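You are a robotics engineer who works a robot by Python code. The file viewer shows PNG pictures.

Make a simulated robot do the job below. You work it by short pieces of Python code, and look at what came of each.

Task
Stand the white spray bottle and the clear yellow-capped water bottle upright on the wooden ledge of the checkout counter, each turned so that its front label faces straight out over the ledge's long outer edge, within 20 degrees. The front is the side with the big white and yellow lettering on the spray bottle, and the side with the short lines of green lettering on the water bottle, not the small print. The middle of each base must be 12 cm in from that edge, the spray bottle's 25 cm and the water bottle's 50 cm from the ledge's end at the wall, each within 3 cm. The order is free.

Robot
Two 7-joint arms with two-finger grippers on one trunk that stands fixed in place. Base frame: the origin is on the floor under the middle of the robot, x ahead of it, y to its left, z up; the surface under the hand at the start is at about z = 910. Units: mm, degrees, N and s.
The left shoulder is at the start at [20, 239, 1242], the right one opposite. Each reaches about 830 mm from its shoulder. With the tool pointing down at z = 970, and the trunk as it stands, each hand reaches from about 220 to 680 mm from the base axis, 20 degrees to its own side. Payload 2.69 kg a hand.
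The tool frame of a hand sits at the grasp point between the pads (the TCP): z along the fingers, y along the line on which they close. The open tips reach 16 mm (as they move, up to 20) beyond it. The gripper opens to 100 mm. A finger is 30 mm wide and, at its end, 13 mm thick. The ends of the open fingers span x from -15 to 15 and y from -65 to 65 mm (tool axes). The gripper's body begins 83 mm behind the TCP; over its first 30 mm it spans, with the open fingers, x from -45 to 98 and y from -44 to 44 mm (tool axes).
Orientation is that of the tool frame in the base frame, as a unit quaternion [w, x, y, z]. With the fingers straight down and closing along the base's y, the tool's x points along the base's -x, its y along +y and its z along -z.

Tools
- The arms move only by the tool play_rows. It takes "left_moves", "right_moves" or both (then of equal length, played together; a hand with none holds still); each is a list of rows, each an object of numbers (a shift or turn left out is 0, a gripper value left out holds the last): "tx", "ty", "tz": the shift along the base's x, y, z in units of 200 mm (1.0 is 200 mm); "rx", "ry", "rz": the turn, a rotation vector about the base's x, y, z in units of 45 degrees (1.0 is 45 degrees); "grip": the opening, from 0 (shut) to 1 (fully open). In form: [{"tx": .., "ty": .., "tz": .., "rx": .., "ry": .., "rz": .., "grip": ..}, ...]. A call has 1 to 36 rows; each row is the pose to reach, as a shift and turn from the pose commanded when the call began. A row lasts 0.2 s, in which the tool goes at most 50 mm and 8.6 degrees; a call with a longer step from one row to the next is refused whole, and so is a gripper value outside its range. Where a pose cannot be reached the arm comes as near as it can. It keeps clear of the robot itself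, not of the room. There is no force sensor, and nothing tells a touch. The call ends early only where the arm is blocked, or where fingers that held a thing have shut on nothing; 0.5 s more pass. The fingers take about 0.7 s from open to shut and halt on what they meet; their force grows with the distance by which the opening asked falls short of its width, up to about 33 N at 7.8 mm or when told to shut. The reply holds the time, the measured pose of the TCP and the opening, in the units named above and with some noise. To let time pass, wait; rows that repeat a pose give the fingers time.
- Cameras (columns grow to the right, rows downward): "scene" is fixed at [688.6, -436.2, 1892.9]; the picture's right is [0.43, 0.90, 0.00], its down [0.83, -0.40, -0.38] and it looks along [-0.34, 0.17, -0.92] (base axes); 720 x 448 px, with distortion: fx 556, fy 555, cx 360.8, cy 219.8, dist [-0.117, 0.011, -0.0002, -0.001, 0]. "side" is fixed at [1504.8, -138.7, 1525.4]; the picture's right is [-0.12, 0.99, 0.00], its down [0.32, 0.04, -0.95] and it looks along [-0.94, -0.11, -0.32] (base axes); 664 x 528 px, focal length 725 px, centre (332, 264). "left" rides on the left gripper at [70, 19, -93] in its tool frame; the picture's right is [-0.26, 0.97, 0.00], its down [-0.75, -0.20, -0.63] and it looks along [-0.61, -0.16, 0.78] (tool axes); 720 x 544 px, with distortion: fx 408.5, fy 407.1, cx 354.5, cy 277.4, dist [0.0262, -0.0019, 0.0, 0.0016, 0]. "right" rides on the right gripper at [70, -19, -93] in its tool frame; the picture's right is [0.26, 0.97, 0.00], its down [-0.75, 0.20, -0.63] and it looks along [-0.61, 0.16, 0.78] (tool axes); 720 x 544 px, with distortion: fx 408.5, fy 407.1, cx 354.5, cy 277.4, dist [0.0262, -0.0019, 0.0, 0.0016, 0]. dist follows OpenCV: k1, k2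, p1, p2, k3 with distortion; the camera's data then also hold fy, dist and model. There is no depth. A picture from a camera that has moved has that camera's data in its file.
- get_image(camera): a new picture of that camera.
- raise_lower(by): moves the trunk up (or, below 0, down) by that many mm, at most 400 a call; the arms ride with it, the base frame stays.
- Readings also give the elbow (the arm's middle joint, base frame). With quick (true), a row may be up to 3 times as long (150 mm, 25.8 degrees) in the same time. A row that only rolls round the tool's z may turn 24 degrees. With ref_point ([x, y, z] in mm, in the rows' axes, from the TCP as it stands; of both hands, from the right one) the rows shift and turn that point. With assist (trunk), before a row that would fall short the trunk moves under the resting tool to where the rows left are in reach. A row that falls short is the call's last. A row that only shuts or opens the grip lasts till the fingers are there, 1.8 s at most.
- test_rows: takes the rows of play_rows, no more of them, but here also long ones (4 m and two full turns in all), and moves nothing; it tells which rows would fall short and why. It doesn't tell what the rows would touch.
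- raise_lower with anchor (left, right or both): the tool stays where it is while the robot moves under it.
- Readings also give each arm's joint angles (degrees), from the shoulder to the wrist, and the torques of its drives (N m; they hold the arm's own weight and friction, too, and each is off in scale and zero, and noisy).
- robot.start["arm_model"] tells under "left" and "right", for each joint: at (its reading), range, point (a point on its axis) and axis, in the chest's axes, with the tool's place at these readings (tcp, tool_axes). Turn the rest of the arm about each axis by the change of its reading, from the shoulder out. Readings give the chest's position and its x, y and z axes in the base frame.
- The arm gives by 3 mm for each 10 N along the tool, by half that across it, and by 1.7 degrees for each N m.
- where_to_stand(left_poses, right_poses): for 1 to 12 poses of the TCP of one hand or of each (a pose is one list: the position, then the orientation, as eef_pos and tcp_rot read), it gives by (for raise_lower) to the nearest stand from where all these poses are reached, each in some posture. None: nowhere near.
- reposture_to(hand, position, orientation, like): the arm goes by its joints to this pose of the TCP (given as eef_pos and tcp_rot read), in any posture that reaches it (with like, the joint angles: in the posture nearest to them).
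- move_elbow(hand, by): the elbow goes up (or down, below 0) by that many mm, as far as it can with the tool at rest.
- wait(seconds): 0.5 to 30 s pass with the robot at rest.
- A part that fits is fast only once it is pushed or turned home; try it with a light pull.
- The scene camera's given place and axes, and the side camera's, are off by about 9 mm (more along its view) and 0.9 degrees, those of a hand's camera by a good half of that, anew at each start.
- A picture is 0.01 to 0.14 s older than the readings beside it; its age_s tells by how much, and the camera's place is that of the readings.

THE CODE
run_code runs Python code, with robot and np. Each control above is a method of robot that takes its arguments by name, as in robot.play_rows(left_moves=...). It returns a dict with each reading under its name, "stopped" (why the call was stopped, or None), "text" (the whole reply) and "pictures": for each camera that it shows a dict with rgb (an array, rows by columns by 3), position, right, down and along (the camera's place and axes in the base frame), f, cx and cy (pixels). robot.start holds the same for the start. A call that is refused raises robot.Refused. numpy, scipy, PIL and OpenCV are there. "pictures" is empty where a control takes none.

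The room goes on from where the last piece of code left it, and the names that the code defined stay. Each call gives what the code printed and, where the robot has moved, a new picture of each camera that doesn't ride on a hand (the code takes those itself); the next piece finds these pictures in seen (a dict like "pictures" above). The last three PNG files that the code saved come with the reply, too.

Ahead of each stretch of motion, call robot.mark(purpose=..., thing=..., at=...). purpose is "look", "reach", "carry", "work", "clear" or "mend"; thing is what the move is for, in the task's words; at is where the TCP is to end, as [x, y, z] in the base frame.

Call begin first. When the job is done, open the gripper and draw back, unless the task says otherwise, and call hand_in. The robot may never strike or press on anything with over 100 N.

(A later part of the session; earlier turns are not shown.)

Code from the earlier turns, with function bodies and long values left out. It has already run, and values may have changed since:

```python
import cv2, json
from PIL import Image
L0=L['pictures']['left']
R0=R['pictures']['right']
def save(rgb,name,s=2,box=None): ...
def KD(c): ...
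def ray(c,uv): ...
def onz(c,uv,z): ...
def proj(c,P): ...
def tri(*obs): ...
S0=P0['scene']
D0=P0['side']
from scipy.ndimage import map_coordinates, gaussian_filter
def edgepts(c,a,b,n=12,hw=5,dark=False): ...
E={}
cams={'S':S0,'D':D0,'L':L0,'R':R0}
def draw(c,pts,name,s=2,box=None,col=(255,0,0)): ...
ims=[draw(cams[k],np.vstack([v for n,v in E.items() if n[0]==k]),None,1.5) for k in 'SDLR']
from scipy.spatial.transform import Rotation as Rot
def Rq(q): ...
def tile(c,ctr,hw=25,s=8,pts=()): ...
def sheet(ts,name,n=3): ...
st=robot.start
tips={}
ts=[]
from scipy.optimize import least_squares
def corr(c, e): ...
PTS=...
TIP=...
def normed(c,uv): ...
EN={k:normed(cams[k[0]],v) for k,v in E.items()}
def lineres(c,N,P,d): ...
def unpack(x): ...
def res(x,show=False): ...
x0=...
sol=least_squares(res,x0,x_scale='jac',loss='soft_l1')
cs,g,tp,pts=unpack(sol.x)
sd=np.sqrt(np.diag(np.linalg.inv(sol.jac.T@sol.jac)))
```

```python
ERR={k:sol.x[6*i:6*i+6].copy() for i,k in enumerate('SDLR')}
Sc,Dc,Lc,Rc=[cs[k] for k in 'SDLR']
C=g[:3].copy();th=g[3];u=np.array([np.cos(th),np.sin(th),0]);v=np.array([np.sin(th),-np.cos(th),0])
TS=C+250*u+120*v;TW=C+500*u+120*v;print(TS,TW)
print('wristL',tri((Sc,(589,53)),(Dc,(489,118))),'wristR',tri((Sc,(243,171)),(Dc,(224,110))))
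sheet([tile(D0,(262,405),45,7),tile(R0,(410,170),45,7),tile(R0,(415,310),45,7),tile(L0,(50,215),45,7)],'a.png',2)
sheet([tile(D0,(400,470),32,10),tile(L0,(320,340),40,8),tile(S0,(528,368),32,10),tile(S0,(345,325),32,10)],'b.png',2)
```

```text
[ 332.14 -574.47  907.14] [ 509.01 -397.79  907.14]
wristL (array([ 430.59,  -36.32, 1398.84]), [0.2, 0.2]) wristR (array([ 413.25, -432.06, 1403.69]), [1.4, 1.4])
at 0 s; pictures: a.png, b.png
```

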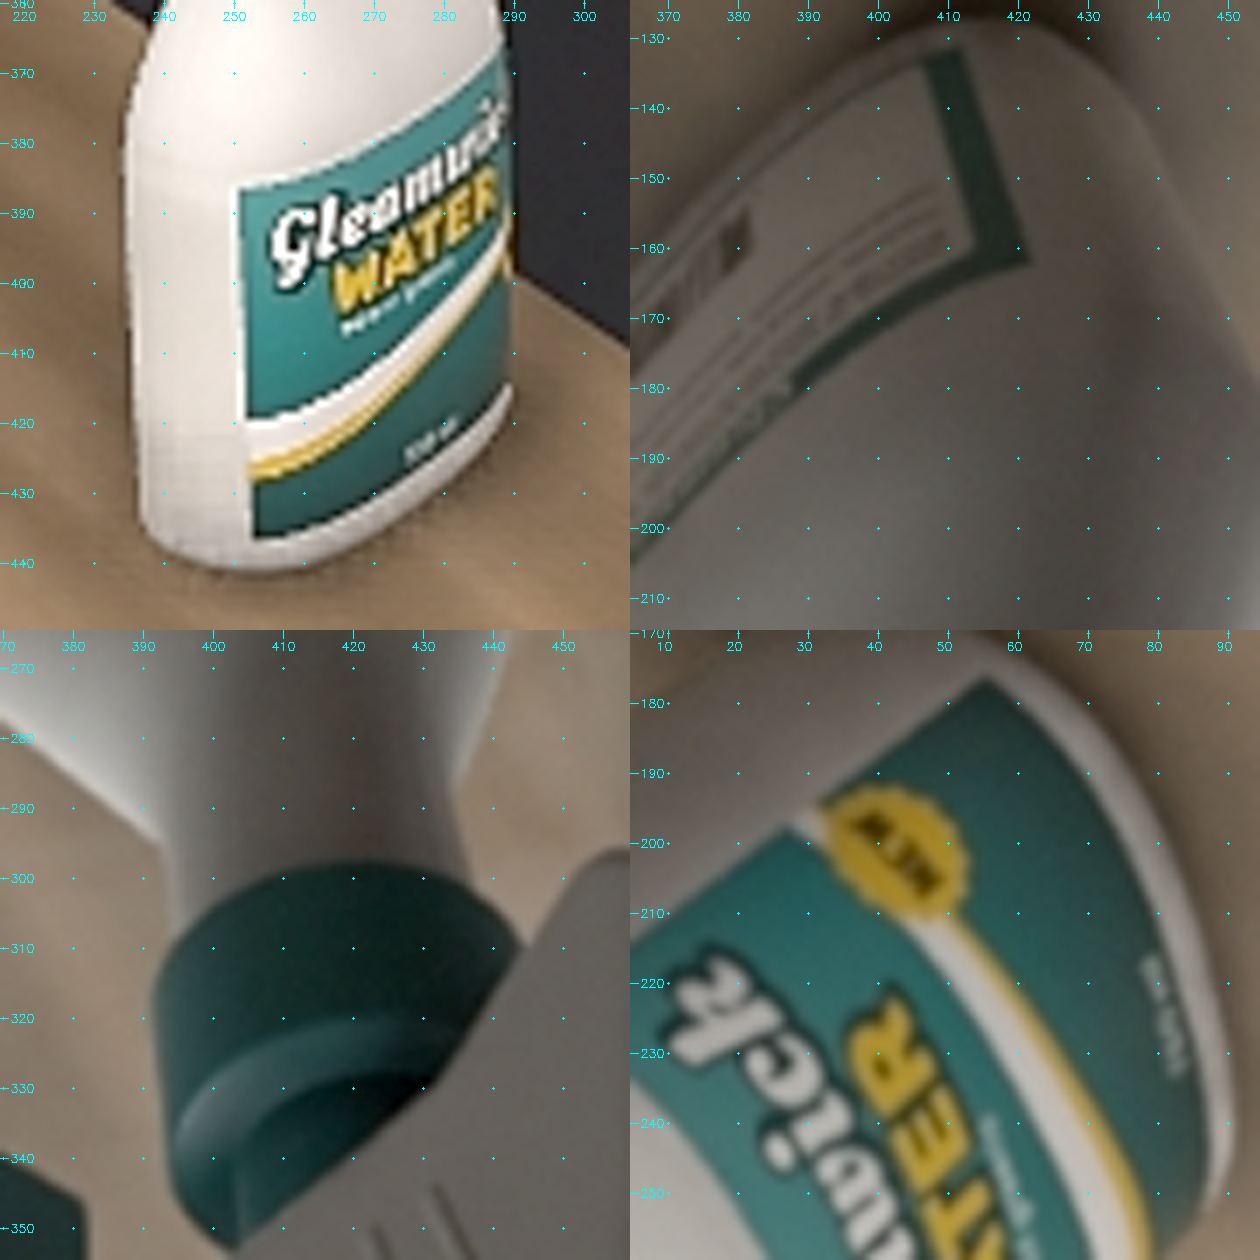

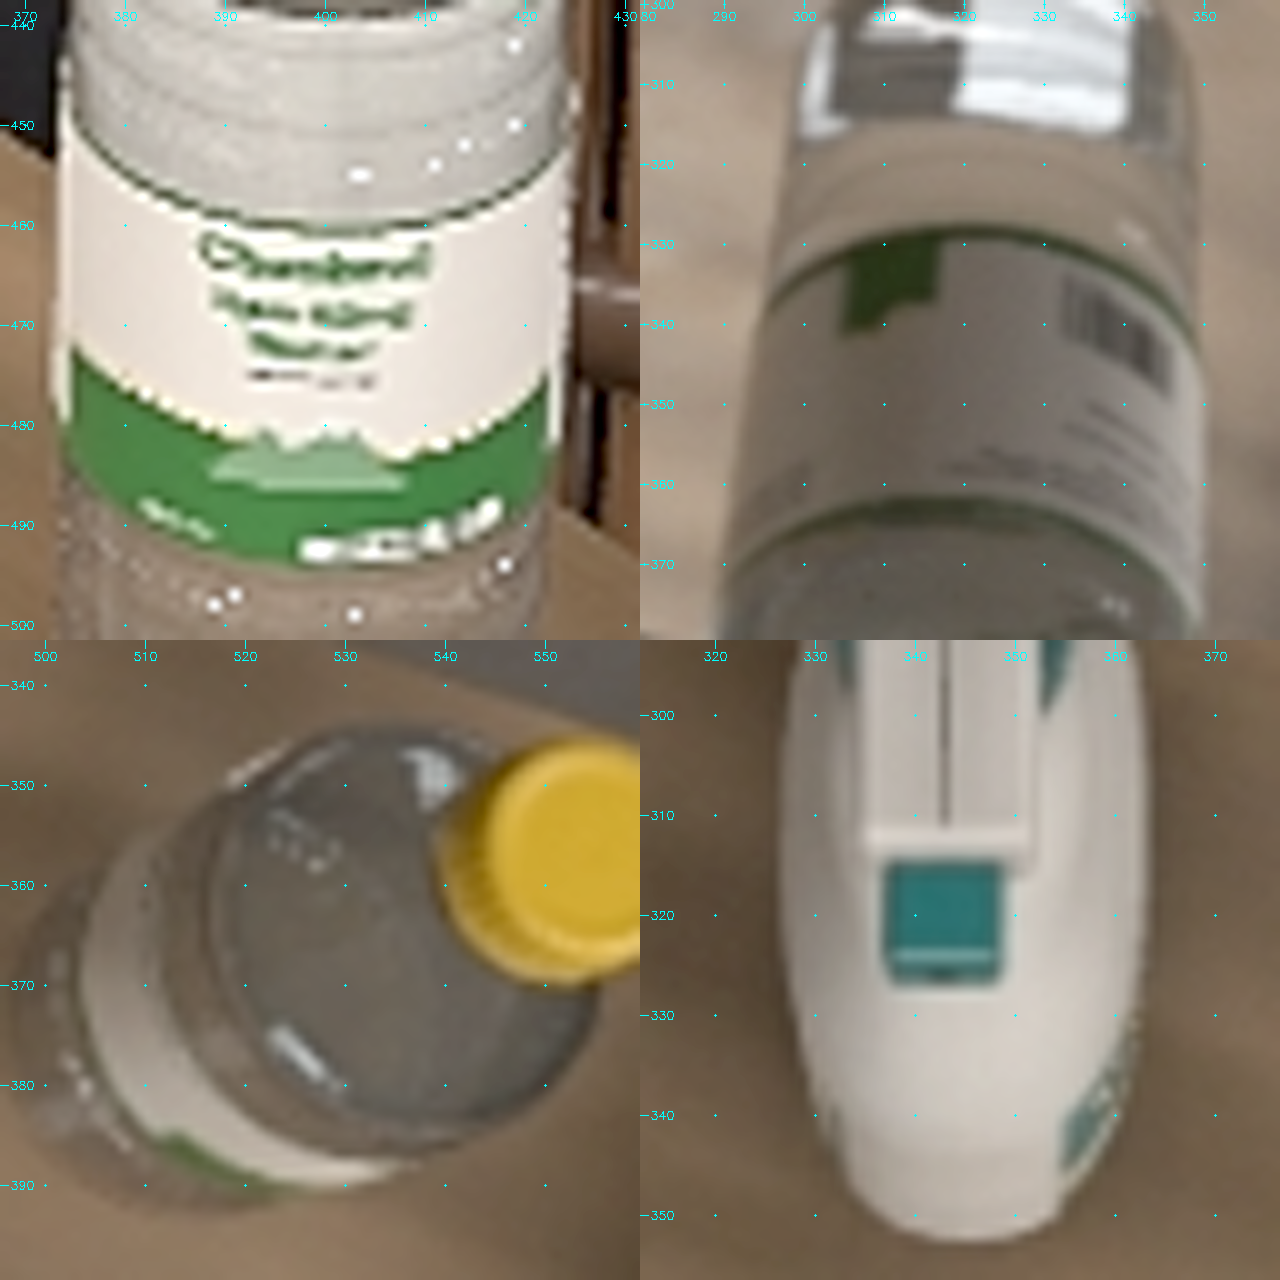

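```python
def oncyl(c,uv,ctr,r):
    o,d=ray(c,uv);p=o[:2]-ctr[:2];a=d[:2]@d[:2];b=2*p@d[:2];cc=p@p-r*r
    t=(-b-np.sqrt(b*b-4*a*cc))/2/a;X=o+t*d
    return round(float(np.degrees(np.arctan2(*(X[:2]-ctr[:2])[::-1]))),1),round(float(X[2]),1)
def offax(c,uv,ctr):
    o,d=ray(c,uv);dh=d[:2]/np.linalg.norm(d[:2]);p=ctr[:2]-o[:2]
    t=(p@dh)/np.linalg.norm(d[:2]);return round(float(dh[0]*p[1]-dh[1]*p[0]),1),round(float(o[2]+t*d[2]),1)
W=pts['cap'].copy()
print('water radii',[offax(Dc,p,W) for p in [(373,460),(424.7,460),(388.5,378),(414.7,378)]],[offax(Lc,p,W) for p in [(293,350),(350.5,350),(294,474),(329,474)]])
print('front',oncyl(Dc,(398.7,468),W,30),'back',oncyl(Lc,(306,335),W,30),oncyl(Lc,(317,333),W,30))
print('cap z',oncyl(Dc,(401.6,377),W,15.3),oncyl(Dc,(401.6,387),W,15.3),oncyl(Dc,(401.6,392),W,15.3))
# spray: collar silhouette
sil=[(Dc,(249,305)),(Dc,(270.7,303)),(Sc,(331.8,289)),(Sc,(355.8,289)),(Rc,(391.3,322)),(Rc,(393.5,340))]
sil2=[(Dc,(251,317)),(Dc,(269,317)),(Rc,(393.5,300)),(Rc,(435,294))]
def f(x): return [abs(offax2(c,p,x))-x[2] for c,p in sil]+[abs(offax2(c,p,x))-x[3] for c,p in sil2]
def offax2(c,uv,ctr):
    o,d=ray(c,uv);dh=d[:2]/np.linalg.norm(d[:2]);p=ctr[:2]-o[:2];return dh[0]*p[1]-dh[1]*p[0]
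s2=least_squares(f,[500,-371,16,13]);print(s2.x,s2.fun)
N=s2.x[:2]
a=onz(Sc,(343.1,266),1180);b=onz(Sc,(343,311),1178.6);print(a,b,np.degrees(np.arctan2(*(b-a)[1::-1])))
a=onz(Rc,(474,377.7),1180);b=onz(Rc,(380,441),1178.6);print(a,b,np.degrees(np.arctan2(*(b-a)[1::-1])))
print('seam back',tri((Sc,(343.1,266)),(Rc,(474,377.7)),(Dc,(264,267.3))))
nd=np.array([np.cos(np.radians(-25)),np.sin(np.radians(-25)),0]);fd=np.array([-nd[1],nd[0],0]);N3=np.r_[N,0]
def onside(c,uv,off):
    o,d=ray(c,uv);t=(off-(o-N3)@fd)/(d@fd);X=o+t*d;return round(float((X-N3)@nd),1),round(float(X[2]),1)
print('head outline D',[onside(Dc,p,11.5) for p in [(247.5,279),(247.5,292.5),(260,292),(270,288.5),(278,291.5),(280,288),(276,272),(272,269)]])
print('head outline R',[onside(Rc,p,-11.5) for p in [(360,400),(361,428),(385,371),(406,347),(431,330),(455,298),(462,298),(464,350),(455,366)]])
print('collar z',oncyl(Dc,(260,311),N,16),oncyl(Dc,(260,301),N,16))
print('width',np.linalg.norm(onz(Sc,(334.3,285),1175)-onz(Sc,(353,285),1170)))
for c,p in [(Dc,(252.7,436.3)),(Lc,(55.3,176.3)),(Rc,(412,131.3))]:
    for z in (913,915,917):
        X=onz(c,p,z)-N3;print(z,round(X@nd,1),round(X@fd,1),end=' | ')
    print()
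print('body sil',[offax(Dc,p,N) for p in [(235.3,410),(289.7,410)]],[offax(Sc,p,N) for p in [(326.4,315),(363.6,312)]],[offax(Rc,p,N) for p in [(446,160),(349,200)]])
```

```text
water radii [(-33.0, 997.3), (32.7, 1001.6), (-15.7, 1114.4), (16.3, 1116.1)] [(31.8, 981.0), (-33.1, 975.8), (15.4, 1117.1), (-14.8, 1115.8)]
front (1.1, 1006.9) back (-163.9, 976.5) (170.9, 977.5)
cap z (1.9, 1124.3) (3.2, 1110.9) (3.9, 1104.1)
[ 493.39 -368.05   16.44   13.57] [-0.28  0.45  0.04 -0.15  0.06 -0.12  0.31  0.04  0.02 -0.36]
[ 475.32 -360.22 1180.  ] [ 529.84 -385.15 1178.6 ] -24.574769577381566
[ 465.19 -360.6  1180.  ] [ 529.43 -384.86 1178.6 ] -20.688570452470888
seam back (array([ 472.64, -360.03, 1174.77]), [1.2, 3.8, 3.8])
head outline D [(41.0, 1177.1), (42.3, 1156.6), (12.8, 1147.9), (-12.2, 1145.6), (-32.4, 1134.3), (-37.9, 1138.3), (-28.7, 1167.3), (-18.7, 1175.1)]
head outline R [(42.3, 1156.8), (41.8, 1174.5), (20.5, 1149.5), (2.9, 1143.8), (-15.7, 1144.7), (-34.6, 1135.7), (-38.5, 1139.1), (-31.4, 1169.1), (-24.6, 1174.2)]
collar z (13.6, 1117.0) (15.6, 1133.1)
width 24.971768258501548
913 37.9 6.3 | 915 40.4 8.3 | 917 43.0 10.4 | 
913 -44.3 9.7 | 915 -45.5 11.0 | 917 -46.6 12.4 | 
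913 -43.4 -16.5 | 915 -43.8 -17.1 | 917 -44.1 -17.8 | 
body sil [(-44.8, 943.3), (42.0, 937.6)] [(-31.1, 1004.4), (29.1, 1004.1)] [(-52.0, 936.0), (43.3, 965.5)]
at 0 s; pictures: none, as the robot has not moved
```

```python
R0m=Rq([0,0,1,0])
def ori(yaw,tilt=0):
    # fingers lean out toward azimuth yaw by tilt; closing line level
    return Rot.from_euler('z',yaw,degrees=True).as_matrix()@Rot.from_euler('y',-tilt,degrees=True).as_matrix()@R0m
def qof(Rm):
    x,y,z,w=Rot.from_matrix(Rm).as_quat();return [w,x,y,z]
def row(p,Rm,p0,Rm0,grip=None):
    t=(np.array(p)-p0)/200;r=np.degrees(Rot.from_matrix(Rm@Rm0.T).as_rotvec())/45
    d=dict(tx=float(t[0]),ty=float(t[1]),tz=float(t[2]),rx=float(r[0]),ry=float(r[1]),rz=float(r[2]))
    if grip is not None:d['grip']=float(grip)
    return d
print(ori(0,30)[:,2])
p0=np.array(st['right_eef_pos']);Rm0=Rq(st['right_tcp_rot'])
GS=np.array([492,-367.4,1163.]);PS=np.array([333,-573.5,1163.])
GW=np.array([699.4,-146.5,1116.]);PW=np.array([509,-397.8,1116.])
up=np.array([0,0,1.])
for tilt,yaw in [(0,0),(15,-10),(20,-15),(25,-20),(30,-20),(30,-30),(40,-30)]:
    poses=[list(GW)+qof(ori(yaw,tilt)),list(GW+30*up)+qof(ori(yaw,tilt)),list(PW+30*up)+qof(ori(yaw+134,tilt)),list(PW)+qof(ori(yaw+134,tilt))]
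    r=robot.where_to_stand(right_poses=[[float(a) for a in p] for p in poses]);print(tilt,yaw,r['text'])
seq=[(GS+55*up,ori(-25)),(GS,ori(-25)),(GS+30*up,ori(-25)),(PS+30*up,ori(45)),(PS,ori(45)),(PS+60*up,ori(45))]
r=robot.test_rows(right_moves=[row(p,Rm,p0,Rm0) for p,Rm in seq]);print(r)
for tilt,yaw in [(15,-10),(20,-15),(25,-20),(30,-20),(30,-30),(40,-30)]:
    s_=seq+[(GW+50*up,ori(yaw,tilt)),(GW,ori(yaw,tilt)),(GW+30*up,ori(yaw,tilt)),((GW+PW)/2+30*up,ori(yaw+67,tilt)),(PW+30*up,ori(yaw+134,tilt)),(PW,ori(yaw+134,tilt)),(PW-70*ori(yaw+134,tilt)[:,2],ori(yaw+134,tilt))]
    r=robot.test_rows(right_moves=[row(p,Rm,p0,Rm0) for p,Rm in s_]);print(tilt,yaw,r['text'])
```

```text
[ 0.5   0.   -0.87]
0 0 by: None
15 -10 by: None
20 -15 by: None
25 -20 by: None
30 -20 by: None
30 -30 by: None
40 -30 by: None
{'stopped': None, 'text': 'every row is in reach', 'every row is in reach': '', 'pictures': {}}
15 -10 right hand would fall short: row 7, 8, 9 (row 7: the arm is stretched; short by 32.0 mm and 3.0 degrees; another posture of the arm reaches the last pose; with assist the robot looks for a place from which the rows are in reach)
20 -15 right hand would fall short: row 7, 9 (row 7: the arm is stretched; short by 11.0 mm and 1.0 degrees; another posture of the arm reaches the last pose; with assist the robot looks for a place from which the rows are in reach)
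25 -20 every row is in reach
30 -20 right hand would fall short: row 7 (row 7: the arm would meet the robot's body; short by 57.0 mm and 7.0 degrees; another posture of the arm reaches the last pose; with assist the robot looks for a place from which the rows are in reach)
30 -30 right hand would fall short: row 7 (row 7: the arm would meet the robot's body; short by 93.0 mm and 14.0 degrees; another posture of the arm reaches the last pose; with assist the robot looks for a place from which the rows are in reach)
40 -30 right hand would fall short: row 7, 13 (row 7: the arm would meet the robot's body; short by 118.0 mm and 17.0 degrees; the last pose is in reach with the trunk moved by 100.0 mm; with assist the robot looks for a place from which the rows are in reach)
at 0 s; pictures: scene, side
```

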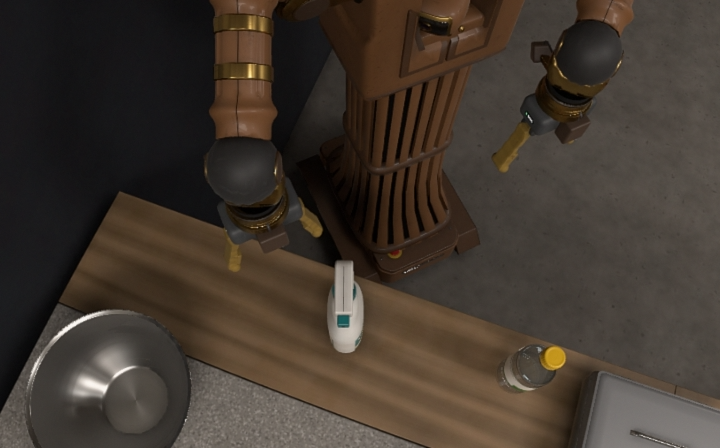

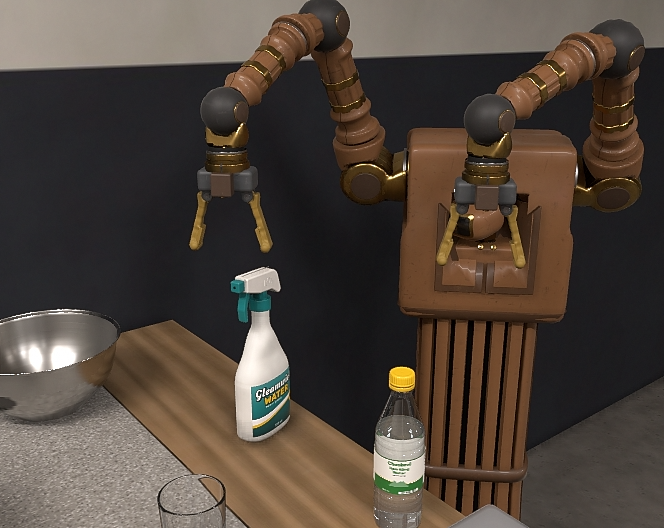

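```python
from scipy.interpolate import PchipInterpolator
CMD={'right':np.r_[p0,0,0,1.0],'left':np.r_[st['left_eef_pos'],0,0,1.0]}  # x y z yaw tilt grip
CR={'right':Rm0.copy(),'left':Rq(st['left_tcp_rot'])}
def plan(h,wps,n,ts=None):
    Wp=np.vstack([CMD[h]]+[np.array(w,float) for w in wps])
    if ts is None:
        d=np.diff(Wp,axis=0);L_=np.sqrt((d[:,:3]**2).sum(1)+(4*d[:,3])**2+(4*d[:,4])**2)+1e-3
        ts=np.r_[0,np.cumsum(L_)]/L_.sum()
    f=PchipInterpolator(ts,Wp)
    t=np.arange(1,n+1)/n;a=.25;vm=1/(1-a)
    s=np.where(t<a,vm*t*t/2/a,np.where(t>1-a,1-vm*(1-t)**2/2/a,vm*(t-a/2)))
    X=f(np.clip(s,0,1))
    rows=[row(x[:3],ori(x[3],x[4]),CMD[h][:3],CR[h],np.clip(x[5],0,1)) for x in X]
    return rows,X
def commit(h,X): CMD[h]=X[-1].copy();CR[h]=ori(X[-1][3],X[-1][4])
def rep(r,h='right'):
    Rm=Rq(r[h+'_tcp_rot'])
    print('stopped',r['stopped'],'t',r['t'],'pos',r[h+'_eef_pos'],'yaw %.1f tilt %.1f'%(np.degrees(np.arctan2(-Rm[0,1],Rm[1,1])),np.degrees(np.arccos(-Rm[2,2]))),'w',r[h+'_width'])
    print(' j',r[h+'_joint angles'],'tq',r[h+'_joint torques'],'elbow',r[h+'_elbow'],'wall gap %.0f'%((np.array(r[h+'_elbow'])-C)@u),'chest',r['chest position'])
def go(wps,n,ts=None,h='right'):
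    rows,X=plan(h,wps,n,ts)
    t=robot.test_rows(**{h+'_moves':rows})
    if 'every row is in reach' not in t['text']: print('NOT PLAYED',t['text']);return None
    r=robot.play_rows(**{h+'_moves':rows});commit(h,X);rep(r,h);return r
def shot(name):
    c=robot.get_image(camera=name)['pictures'][name]
    return corr(c,ERR[{'scene':'S','side':'D','left':'L','right':'R'}[name]])
robot.mark(purpose='reach',thing='white spray bottle',at=[492,-367.4,1163])
r=go([[428,-418,1220,-6,0,.95],[478,-378,1222,-22,0,.75],[492,-367.4,1205,-24.5,0,.7]],8)
c=shot('right')
im=draw(c,proj(c,[[492,-367.4,1179],[492,-367.4,1205],pts['n1'],pts['n2'],pts['hs']]),'a.png',1.5)
```

```text
stopped None t 3.0 pos [489.7, -365.4, 1203.7] yaw -24.2 tilt 0.2 w 71.1
 j [150.7, 1.4, -21.6, 85.7, 10.6, -65.9, 0.4] tq [15.1, -3.7, -1.35, -6.2, 0.07, 0.08, 0.0] elbow [201.3, -258.5, 1509.1] wall gap 381 chest [20.7, -0.9, 1241.2]
at 3 s; pictures: scene, side, a.png
```

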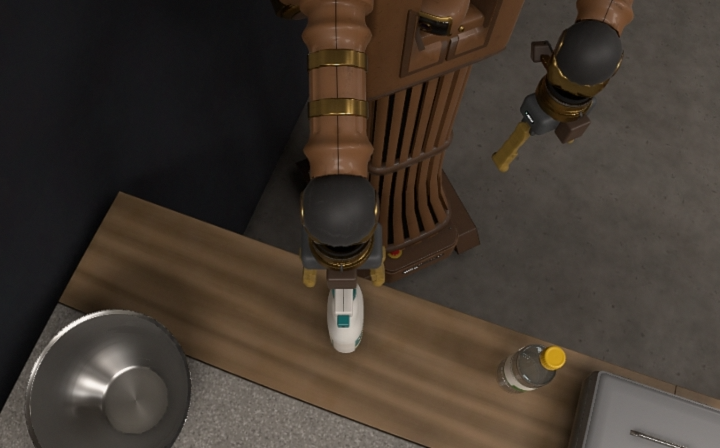

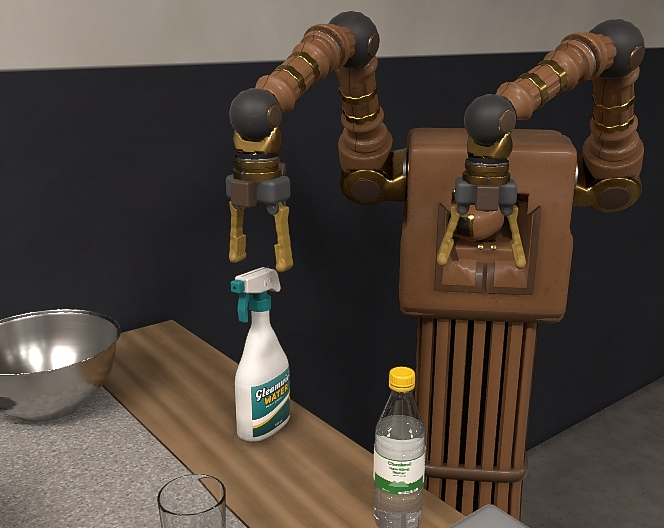

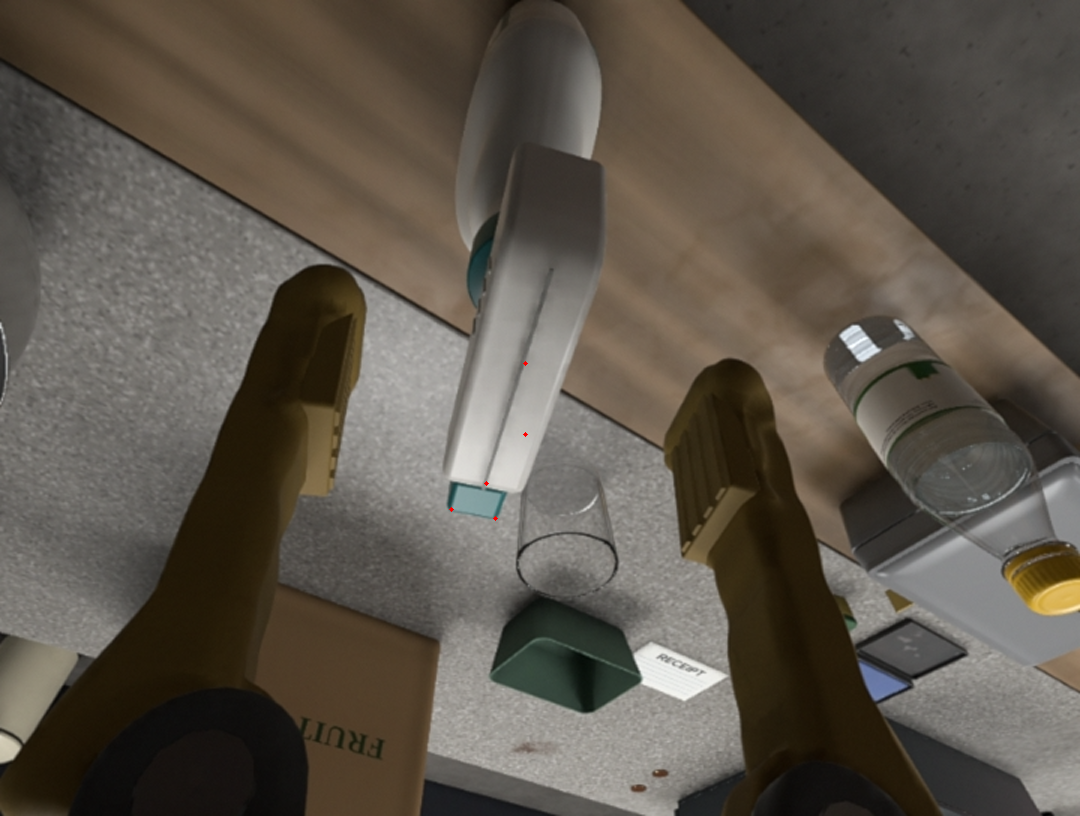

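```python
R1=c
r=go([[492.3,-368.6,1164,-24.5,0,.5]],4)
r=robot.play_rows(right_moves=[{'grip':0.0}]);CMD['right'][5]=0;rep(r)
gs=r
c=shot('right');R2=c
draw(c,proj(c,[pts['n1'],pts['n2'],pts['hs']]),'a.png',1.5)
d=shot('side');draw(d,[],'b.png',4,(200,200,330,460))
```

```text
stopped None t 4.3 pos [489.2, -366.8, 1165.9] yaw -24.2 tilt 0.3 w 50.1
 j [147.9, 2.2, -20.7, 88.9, 11.1, -59.9, 0.0] tq [14.83, -2.53, -0.9, -5.96, 0.01, 0.1, -0.01] elbow [213.5, -258.0, 1501.2] wall gap 390 chest [20.9, -1.0, 1241.2]
stopped None t 5.1 pos [489.2, -367.0, 1165.6] yaw -24.4 tilt 0.2 w 23.8
 j [148.0, 2.1, -20.7, 89.3, 11.1, -59.4, -0.1] tq [15.69, -2.15, -1.41, -5.71, -0.04, 0.03, -0.03] elbow [215.9, -259.5, 1495.6] wall gap 390 chest [20.9, -0.9, 1241.2]
at 5 s; pictures: scene, side, a.png, b.png
```

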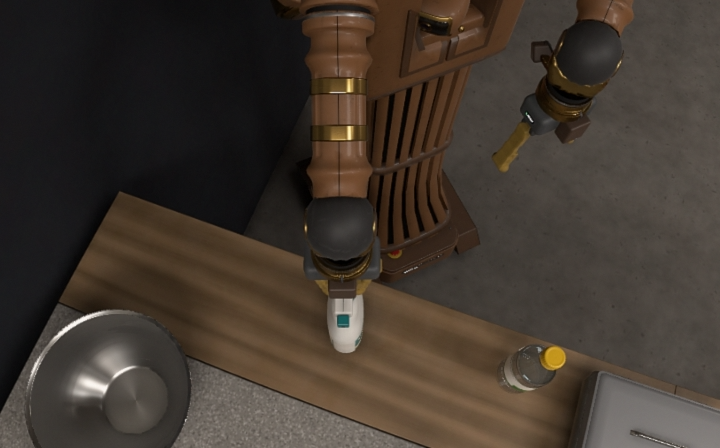

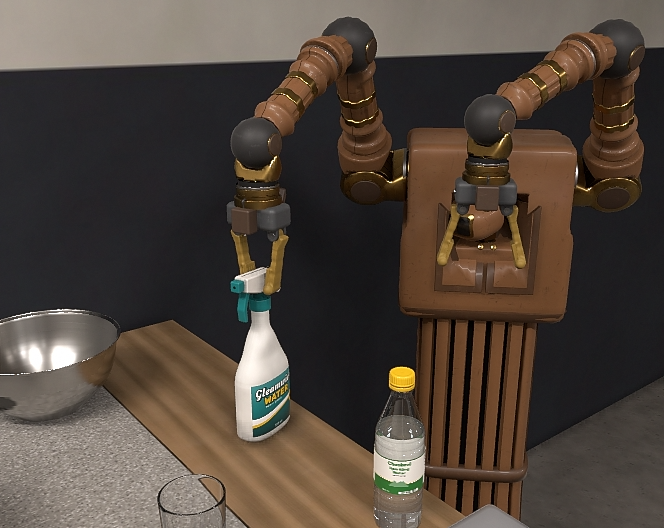

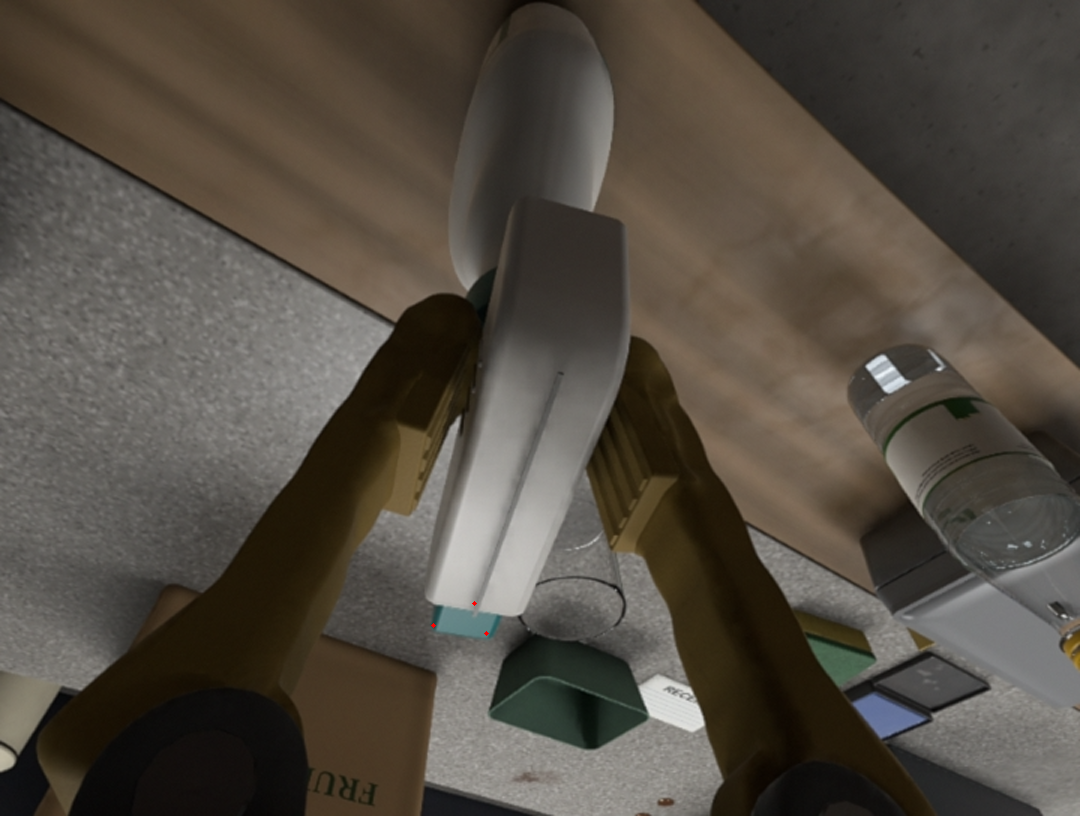

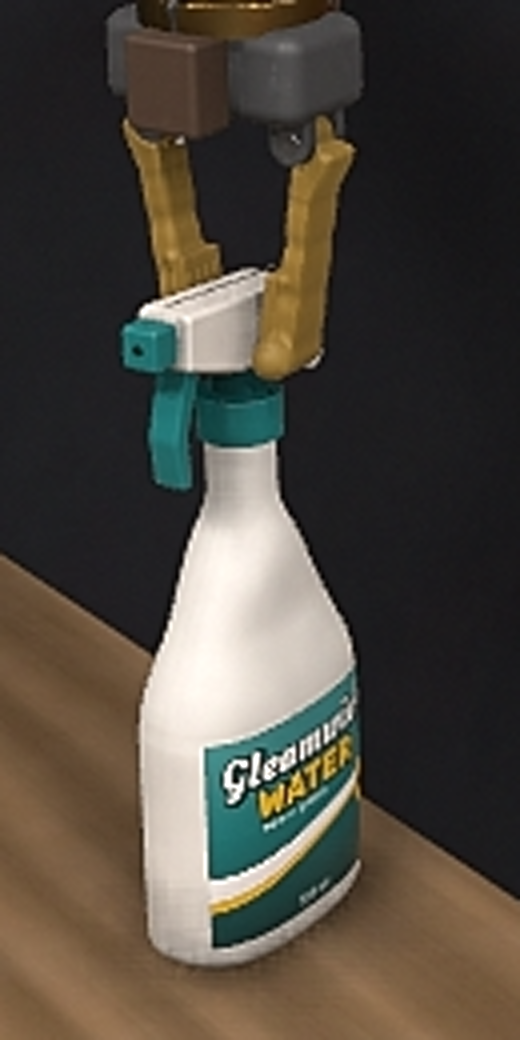

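```python
robot.mark(purpose='carry',thing='white spray bottle',at=[332,-574.5,1164])
r=go([[490,-372,1195,-24,0,0],[415,-472,1205,10,0,0],[336,-570,1197,44,0,0],[332.5,-574.5,1180,45,0,0]],17,ts=[0,.16,.52,.89,1])
c=shot('right');R3=c
draw(c,proj(c,[C+u*s_ for s_ in range(100,900,50)]+[C+u*s_+238.5*v for s_ in range(100,900,50)]),'a.png',1.5)
d=shot('side');draw(d,proj(d,[TS]),'b.png',4,(100,170,260,410))
```

```text
Traceback (most recent call last):
  File "code11", line 3, in <module>
    r=go([[490,-372,1195,-24,0,0],[415,-472,1205,10,0,0],[336,-570,1197,44,0,0],[332.5,-574.5,1180,45,0,0]],17,ts=[0,.16,.52,.89,1])
  File "code9", line 25, in go
    r=robot.play_rows(**{h+'_moves':rows});commit(h,X);rep(r,h);return r
Refused: row 7 steps farther than a row can; nothing moved
at 5 s; pictures: scene, side
```

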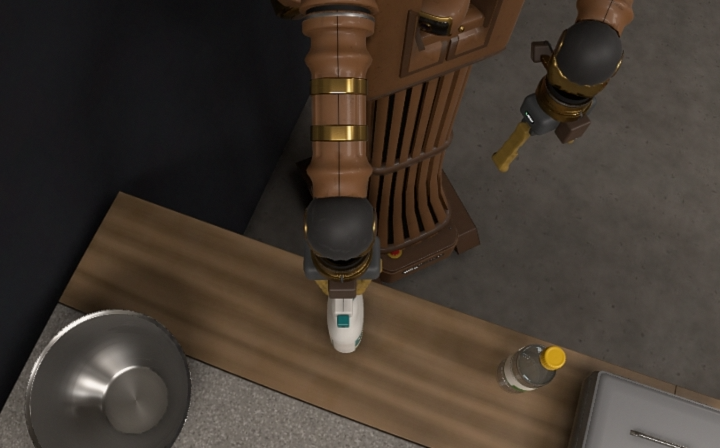

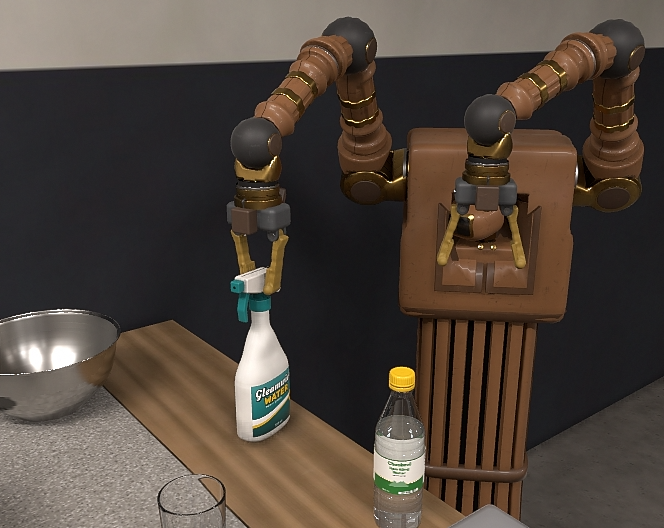

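```python
def steps(h,X):
    Y=np.vstack([CMD[h],X]);dp=np.linalg.norm(np.diff(Y[:,:3],axis=0),axis=1)
    da=[np.degrees(Rot.from_matrix(ori(b[3],b[4])@ori(a[3],a[4]).T).magnitude()) for a,b in zip(Y[:-1],Y[1:])]
    return dp,np.array(da)
wp=[[488,-374,1193,-23,0,0],[415,-472,1205,10,0,0],[337,-569,1196,43.5,0,0],[332.5,-574.5,1180,45,0,0]];ts_=[0,.14,.52,.9,1]
n=20
while steps('right',plan('right',wp,n,ts_)[1])[1].max()>8: n+=1
print(n,steps('right',plan('right',wp,n,ts_)[1]))
robot.mark(purpose='carry',thing='white spray bottle',at=[332,-574.5,1164])
r=go(wp,n,ts_)
c=shot('right');R3=c
draw(c,proj(c,[C+u*s_ for s_ in range(100,900,50)]+[C+u*s_+238.5*v for s_ in range(100,900,50)]),'a.png',1.5)
d=shot('side');draw(d,proj(d,[TS]),'b.png',4,(100,170,260,410))
```

```text
20 (array([ 1.71,  5.25,  8.63, 10.11,  7.64, 14.47, 21.44, 25.58, 26.78,
       25.03, 23.02, 25.96, 26.62, 24.49, 19.62, 11.29,  6.65,  6.64,
        4.06,  1.29]), array([0.  , 0.07, 0.27, 0.62, 1.25, 3.68, 5.74, 6.95, 7.3 , 6.81, 6.24,
       7.09, 7.27, 6.63, 5.18, 2.74, 1.02, 0.5 , 0.14, 0.01]))
stopped None t 9.7 pos [331.5, -574.7, 1179.5] yaw 44.8 tilt 0.3 w 23.8
 j [167.7, 25.3, -40.6, 94.0, -11.2, -59.8, -84.9] tq [10.7, -14.11, 1.71, -8.23, 0.13, 0.0, -0.03] elbow [103.8, -391.4, 1513.9] wall gap 218 chest [21.3, -0.8, 1241.0]
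at 10 s; pictures: scene, side, a.png, b.png
```

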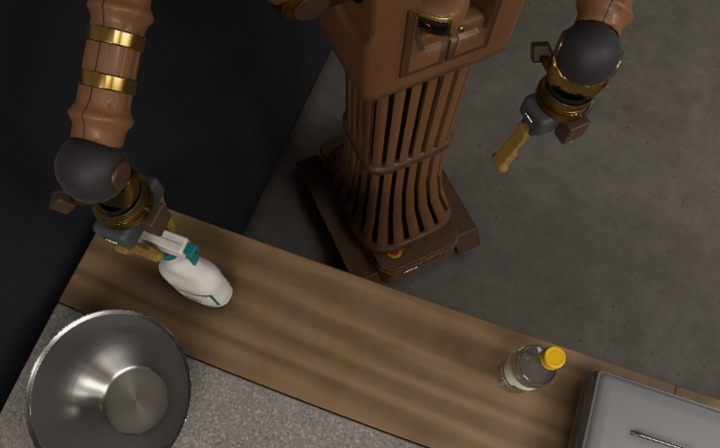

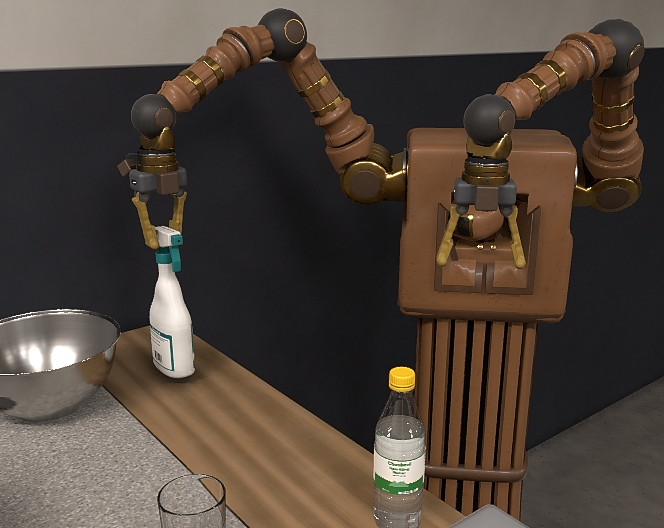

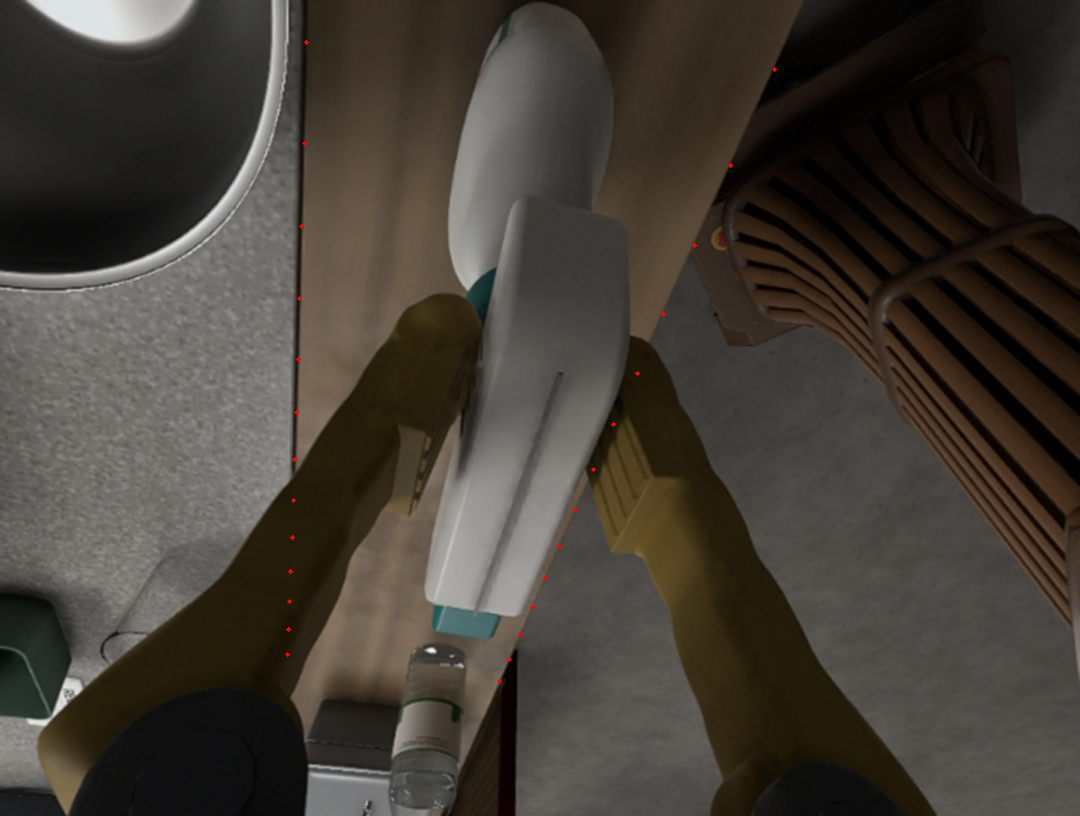

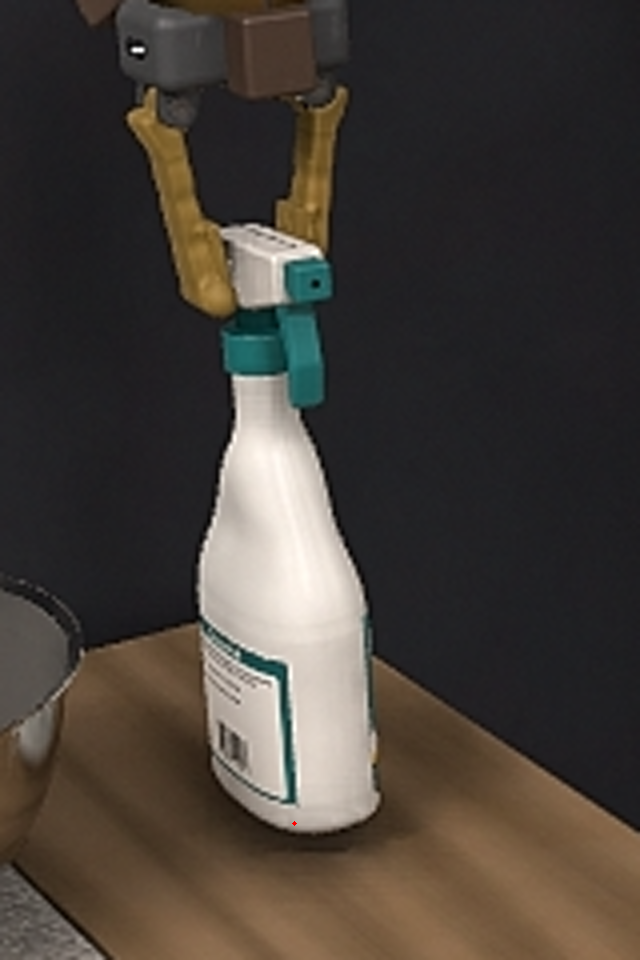

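```python
r=go([[332.5,-574.5,1163.5,45,0,0]],4)
d=shot('side');draw(d,proj(d,[TS]),'b.png',4,(100,170,260,410))
c=shot('right');draw(c,[],'a.png',1)
# test the water bottle's path with the left hand drawn aside
def tst(seq,lp):
    rr=[row(p,Rm,CMD['right'][:3],CR['right']) for p,Rm in seq]
    ll=[row(lp,CR['left'],CMD['left'][:3],CR['left'])]*len(rr)
    return robot.test_rows(right_moves=rr,left_moves=ll)['text']
for lp in ([430,-37,1194.4],[410,90,1194.4]):
  for tilt,yaw in [(22,-15),(25,-10),(25,-20),(25,-30),(30,-10),(30,-20),(30,-30),(30,-40),(35,-30)]:
    s_=[(PS+60*up,ori(45)),(GW-55*ori(yaw,tilt)[:,2],ori(yaw,tilt)),(GW,ori(yaw,tilt)),(GW+35*up,ori(yaw,tilt)),((GW+PW)/2+40*up,ori(yaw+67,tilt)),(PW+35*up,ori(yaw+134,tilt)),(PW,ori(yaw+134,tilt)),(PW+60*up,ori(yaw+134,tilt))]
    print(lp,tilt,yaw,tst(s_,lp)[:140])
```

```text
stopped None t 10.9 pos [332.1, -573.5, 1165.1] yaw 44.8 tilt 0.3 w 23.8
 j [164.9, 24.2, -42.1, 95.3, -7.4, -56.8, -87.8] tq [10.8, -13.9, 0.77, -8.19, 0.15, 0.03, -0.04] elbow [115.4, -387.8, 1510.3] wall gap 229 chest [21.4, -0.9, 1240.5]
[430, -37, 1194.4] 22 -15 every row is in reach
[430, -37, 1194.4] 25 -10 every row is in reach
[430, -37, 1194.4] 25 -20 right hand would fall short: row 2 (row 2: the arm would meet the robot's body; short by 66.0 mm and 9.0 degrees; another posture of the arm
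[430, -37, 1194.4] 25 -30 right hand would fall short: row 2 (row 2: the arm would meet the robot's body; short by 80.0 mm and 12.0 degrees; another posture of the ar
[430, -37, 1194.4] 30 -10 right hand would fall short: row 2 (row 2: the arm would meet the robot's body; short by 48.0 mm and 5.0 degrees; another posture of the arm
[430, -37, 1194.4] 30 -20 right hand would fall short: row 2 (row 2: the arm would meet the robot's body; short by 65.0 mm and 8.0 degrees; another posture of the arm
[430, -37, 1194.4] 30 -30 right hand would fall short: row 2 (row 2: the arm would meet the robot's body; short by 93.0 mm and 14.0 degrees; another posture of the ar
[430, -37, 1194.4] 30 -40 right hand would fall short: row 2, 4 (row 2: the arm would meet the robot's body; short by 126.0 mm and 20.0 degrees; another posture of th
[430, -37, 1194.4] 35 -30 right hand would fall short: row 2 (row 2: the arm would meet the robot's body; short by 113.0 mm and 17.0 degrees; another posture of the a
[410, 90, 1194.4] 22 -15 every row is in reach
[410, 90, 1194.4] 25 -10 right hand would fall short: row 2 (row 2: the arm would meet the robot's body; short by 12.0 mm and 1.0 degrees; another posture of the arm
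[410, 90, 1194.4] 25 -20 right hand would fall short: row 2 (row 2: the arm would meet the robot's body; short by 68.0 mm and 9.0 degrees; another posture of the arm
[410, 90, 1194.4] 25 -30 right hand would fall short: row 2 (row 2: the arm would meet the robot's body; short by 68.0 mm and 10.0 degrees; another posture of the ar
[410, 90, 1194.4] 30 -10 right hand would fall short: row 2 (row 2: the arm would meet the robot's body; short by 53.0 mm and 6.0 degrees; another posture of the arm
[410, 90, 1194.4] 30 -20 right hand would fall short: row 2 (row 2: the arm would meet the robot's body; short by 69.0 mm and 9.0 degrees; another posture of the arm
[410, 90, 1194.4] 30 -30 right hand would fall short: row 2 (row 2: the arm would meet the robot's body; short by 94.0 mm and 13.0 degrees; another posture of the ar
[410, 90, 1194.4] 30 -40 right hand would fall short: row 2 (row 2: the arm would meet the robot's body; short by 125.0 mm and 20.0 degrees; another posture of the a
[410, 90, 1194.4] 35 -30 right hand would fall short: row 2 (row 2: the arm would meet the robot's body; short by 112.0 mm and 17.0 degrees; another posture of the a
at 11 s; pictures: scene, side, b.png, a.png
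```

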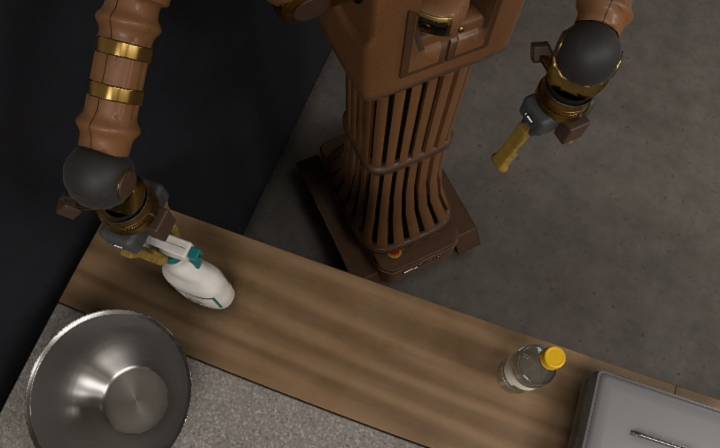

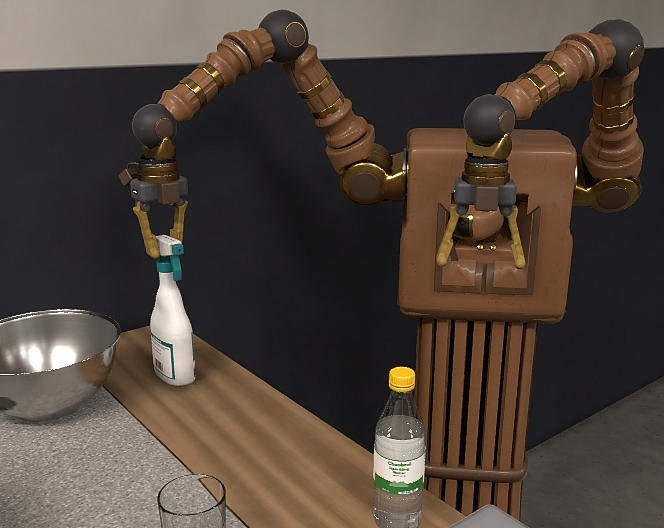

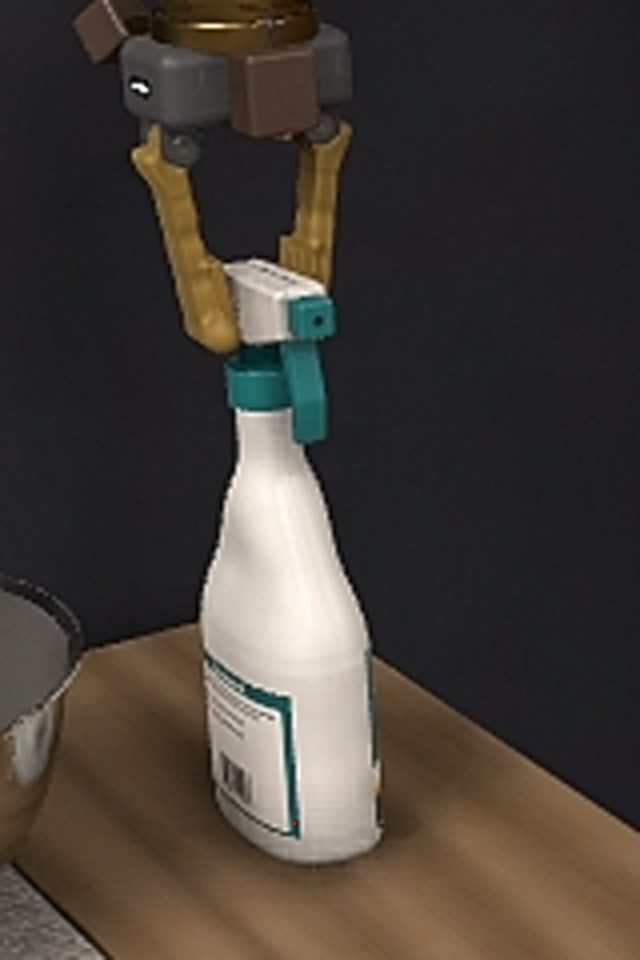

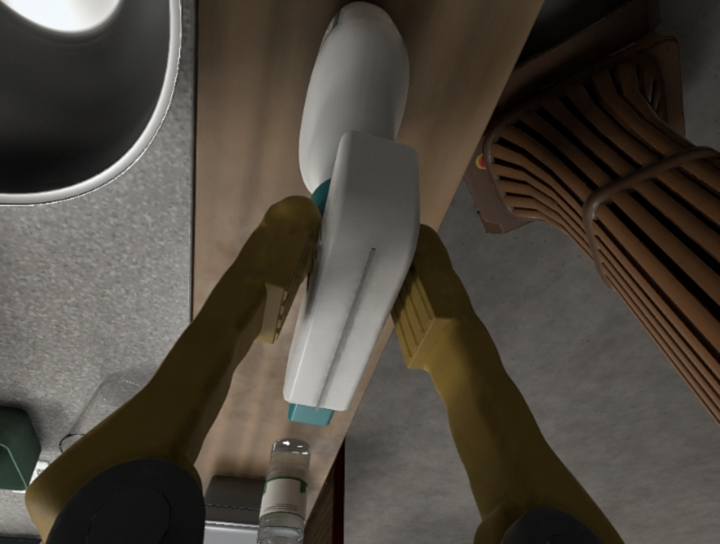

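```python
def tst(seq):
    rr=[row(p,Rm,CMD['right'][:3],CR['right']) for p,Rm in seq]
    return robot.test_rows(right_moves=rr)['text']
ey=np.array([0,1.,0]);ex=np.array([1.,0,0])
for tilt,yaw in [(23,-10),(23,-5),(23,0),(25,-5),(25,0),(25,5),(27,-5),(27,0),(27,5)]:
    o=ori(yaw,tilt);o2=ori(yaw+134,tilt)
    s_=[(PS+60*up,ori(45)),(GW-50*o[:,2],o),(GW-50*o[:,2]+8*ey,o),(GW+8*ey,o),(GW+40*up+8*ex,o),((GW+PW)/2+40*up,ori(yaw+67,tilt)),(PW+35*up,o2),(PW,ori(yaw+142,tilt)),(PW+55*up,o2)]
    print(tilt,yaw,tst(s_)[:170])
print('cap again',tri((Sc,(554.7,356.7)),(Dc,(401.7,371.3)),(Lc,(311,483.3)),(R1,(1054/1.5,597/1.5))),proj(R1,W)*1.5)
print('back patch',oncyl(R2,(945/1.5,408/1.5),W,32.5),oncyl(R2,(974/1.5,405/1.5),W,32.5),oncyl(Lc,(305.3,336),W,32.5),oncyl(Lc,(317,333),W,32.5),'front',oncyl(Dc,(398.7,468),W,32.5))
```

```text
23 -10 every row is in reach
23 -5 every row is in reach
23 0 every row is in reach
25 -5 every row is in reach
25 0 every row is in reach
25 5 every row is in reach
27 -5 right hand would fall short: row 2 (row 2: the arm would meet the robot's body; short by 12.0 mm and 1.0 degrees; another posture of the arm reaches the last pose; with a
27 0 every row is in reach
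27 5 every row is in reach
cap again (array([ 700.62, -147.67, 1123.39]), [1.7, 1.9, 0.5, 3.8]) [[1069.7   597.03]]
back patch (-165.4, 979.7) (168.3, 980.5) (-166.1, 980.6) (169.9, 979.9) front (1.0, 1008.6)
at 11 s; pictures: scene, side
```

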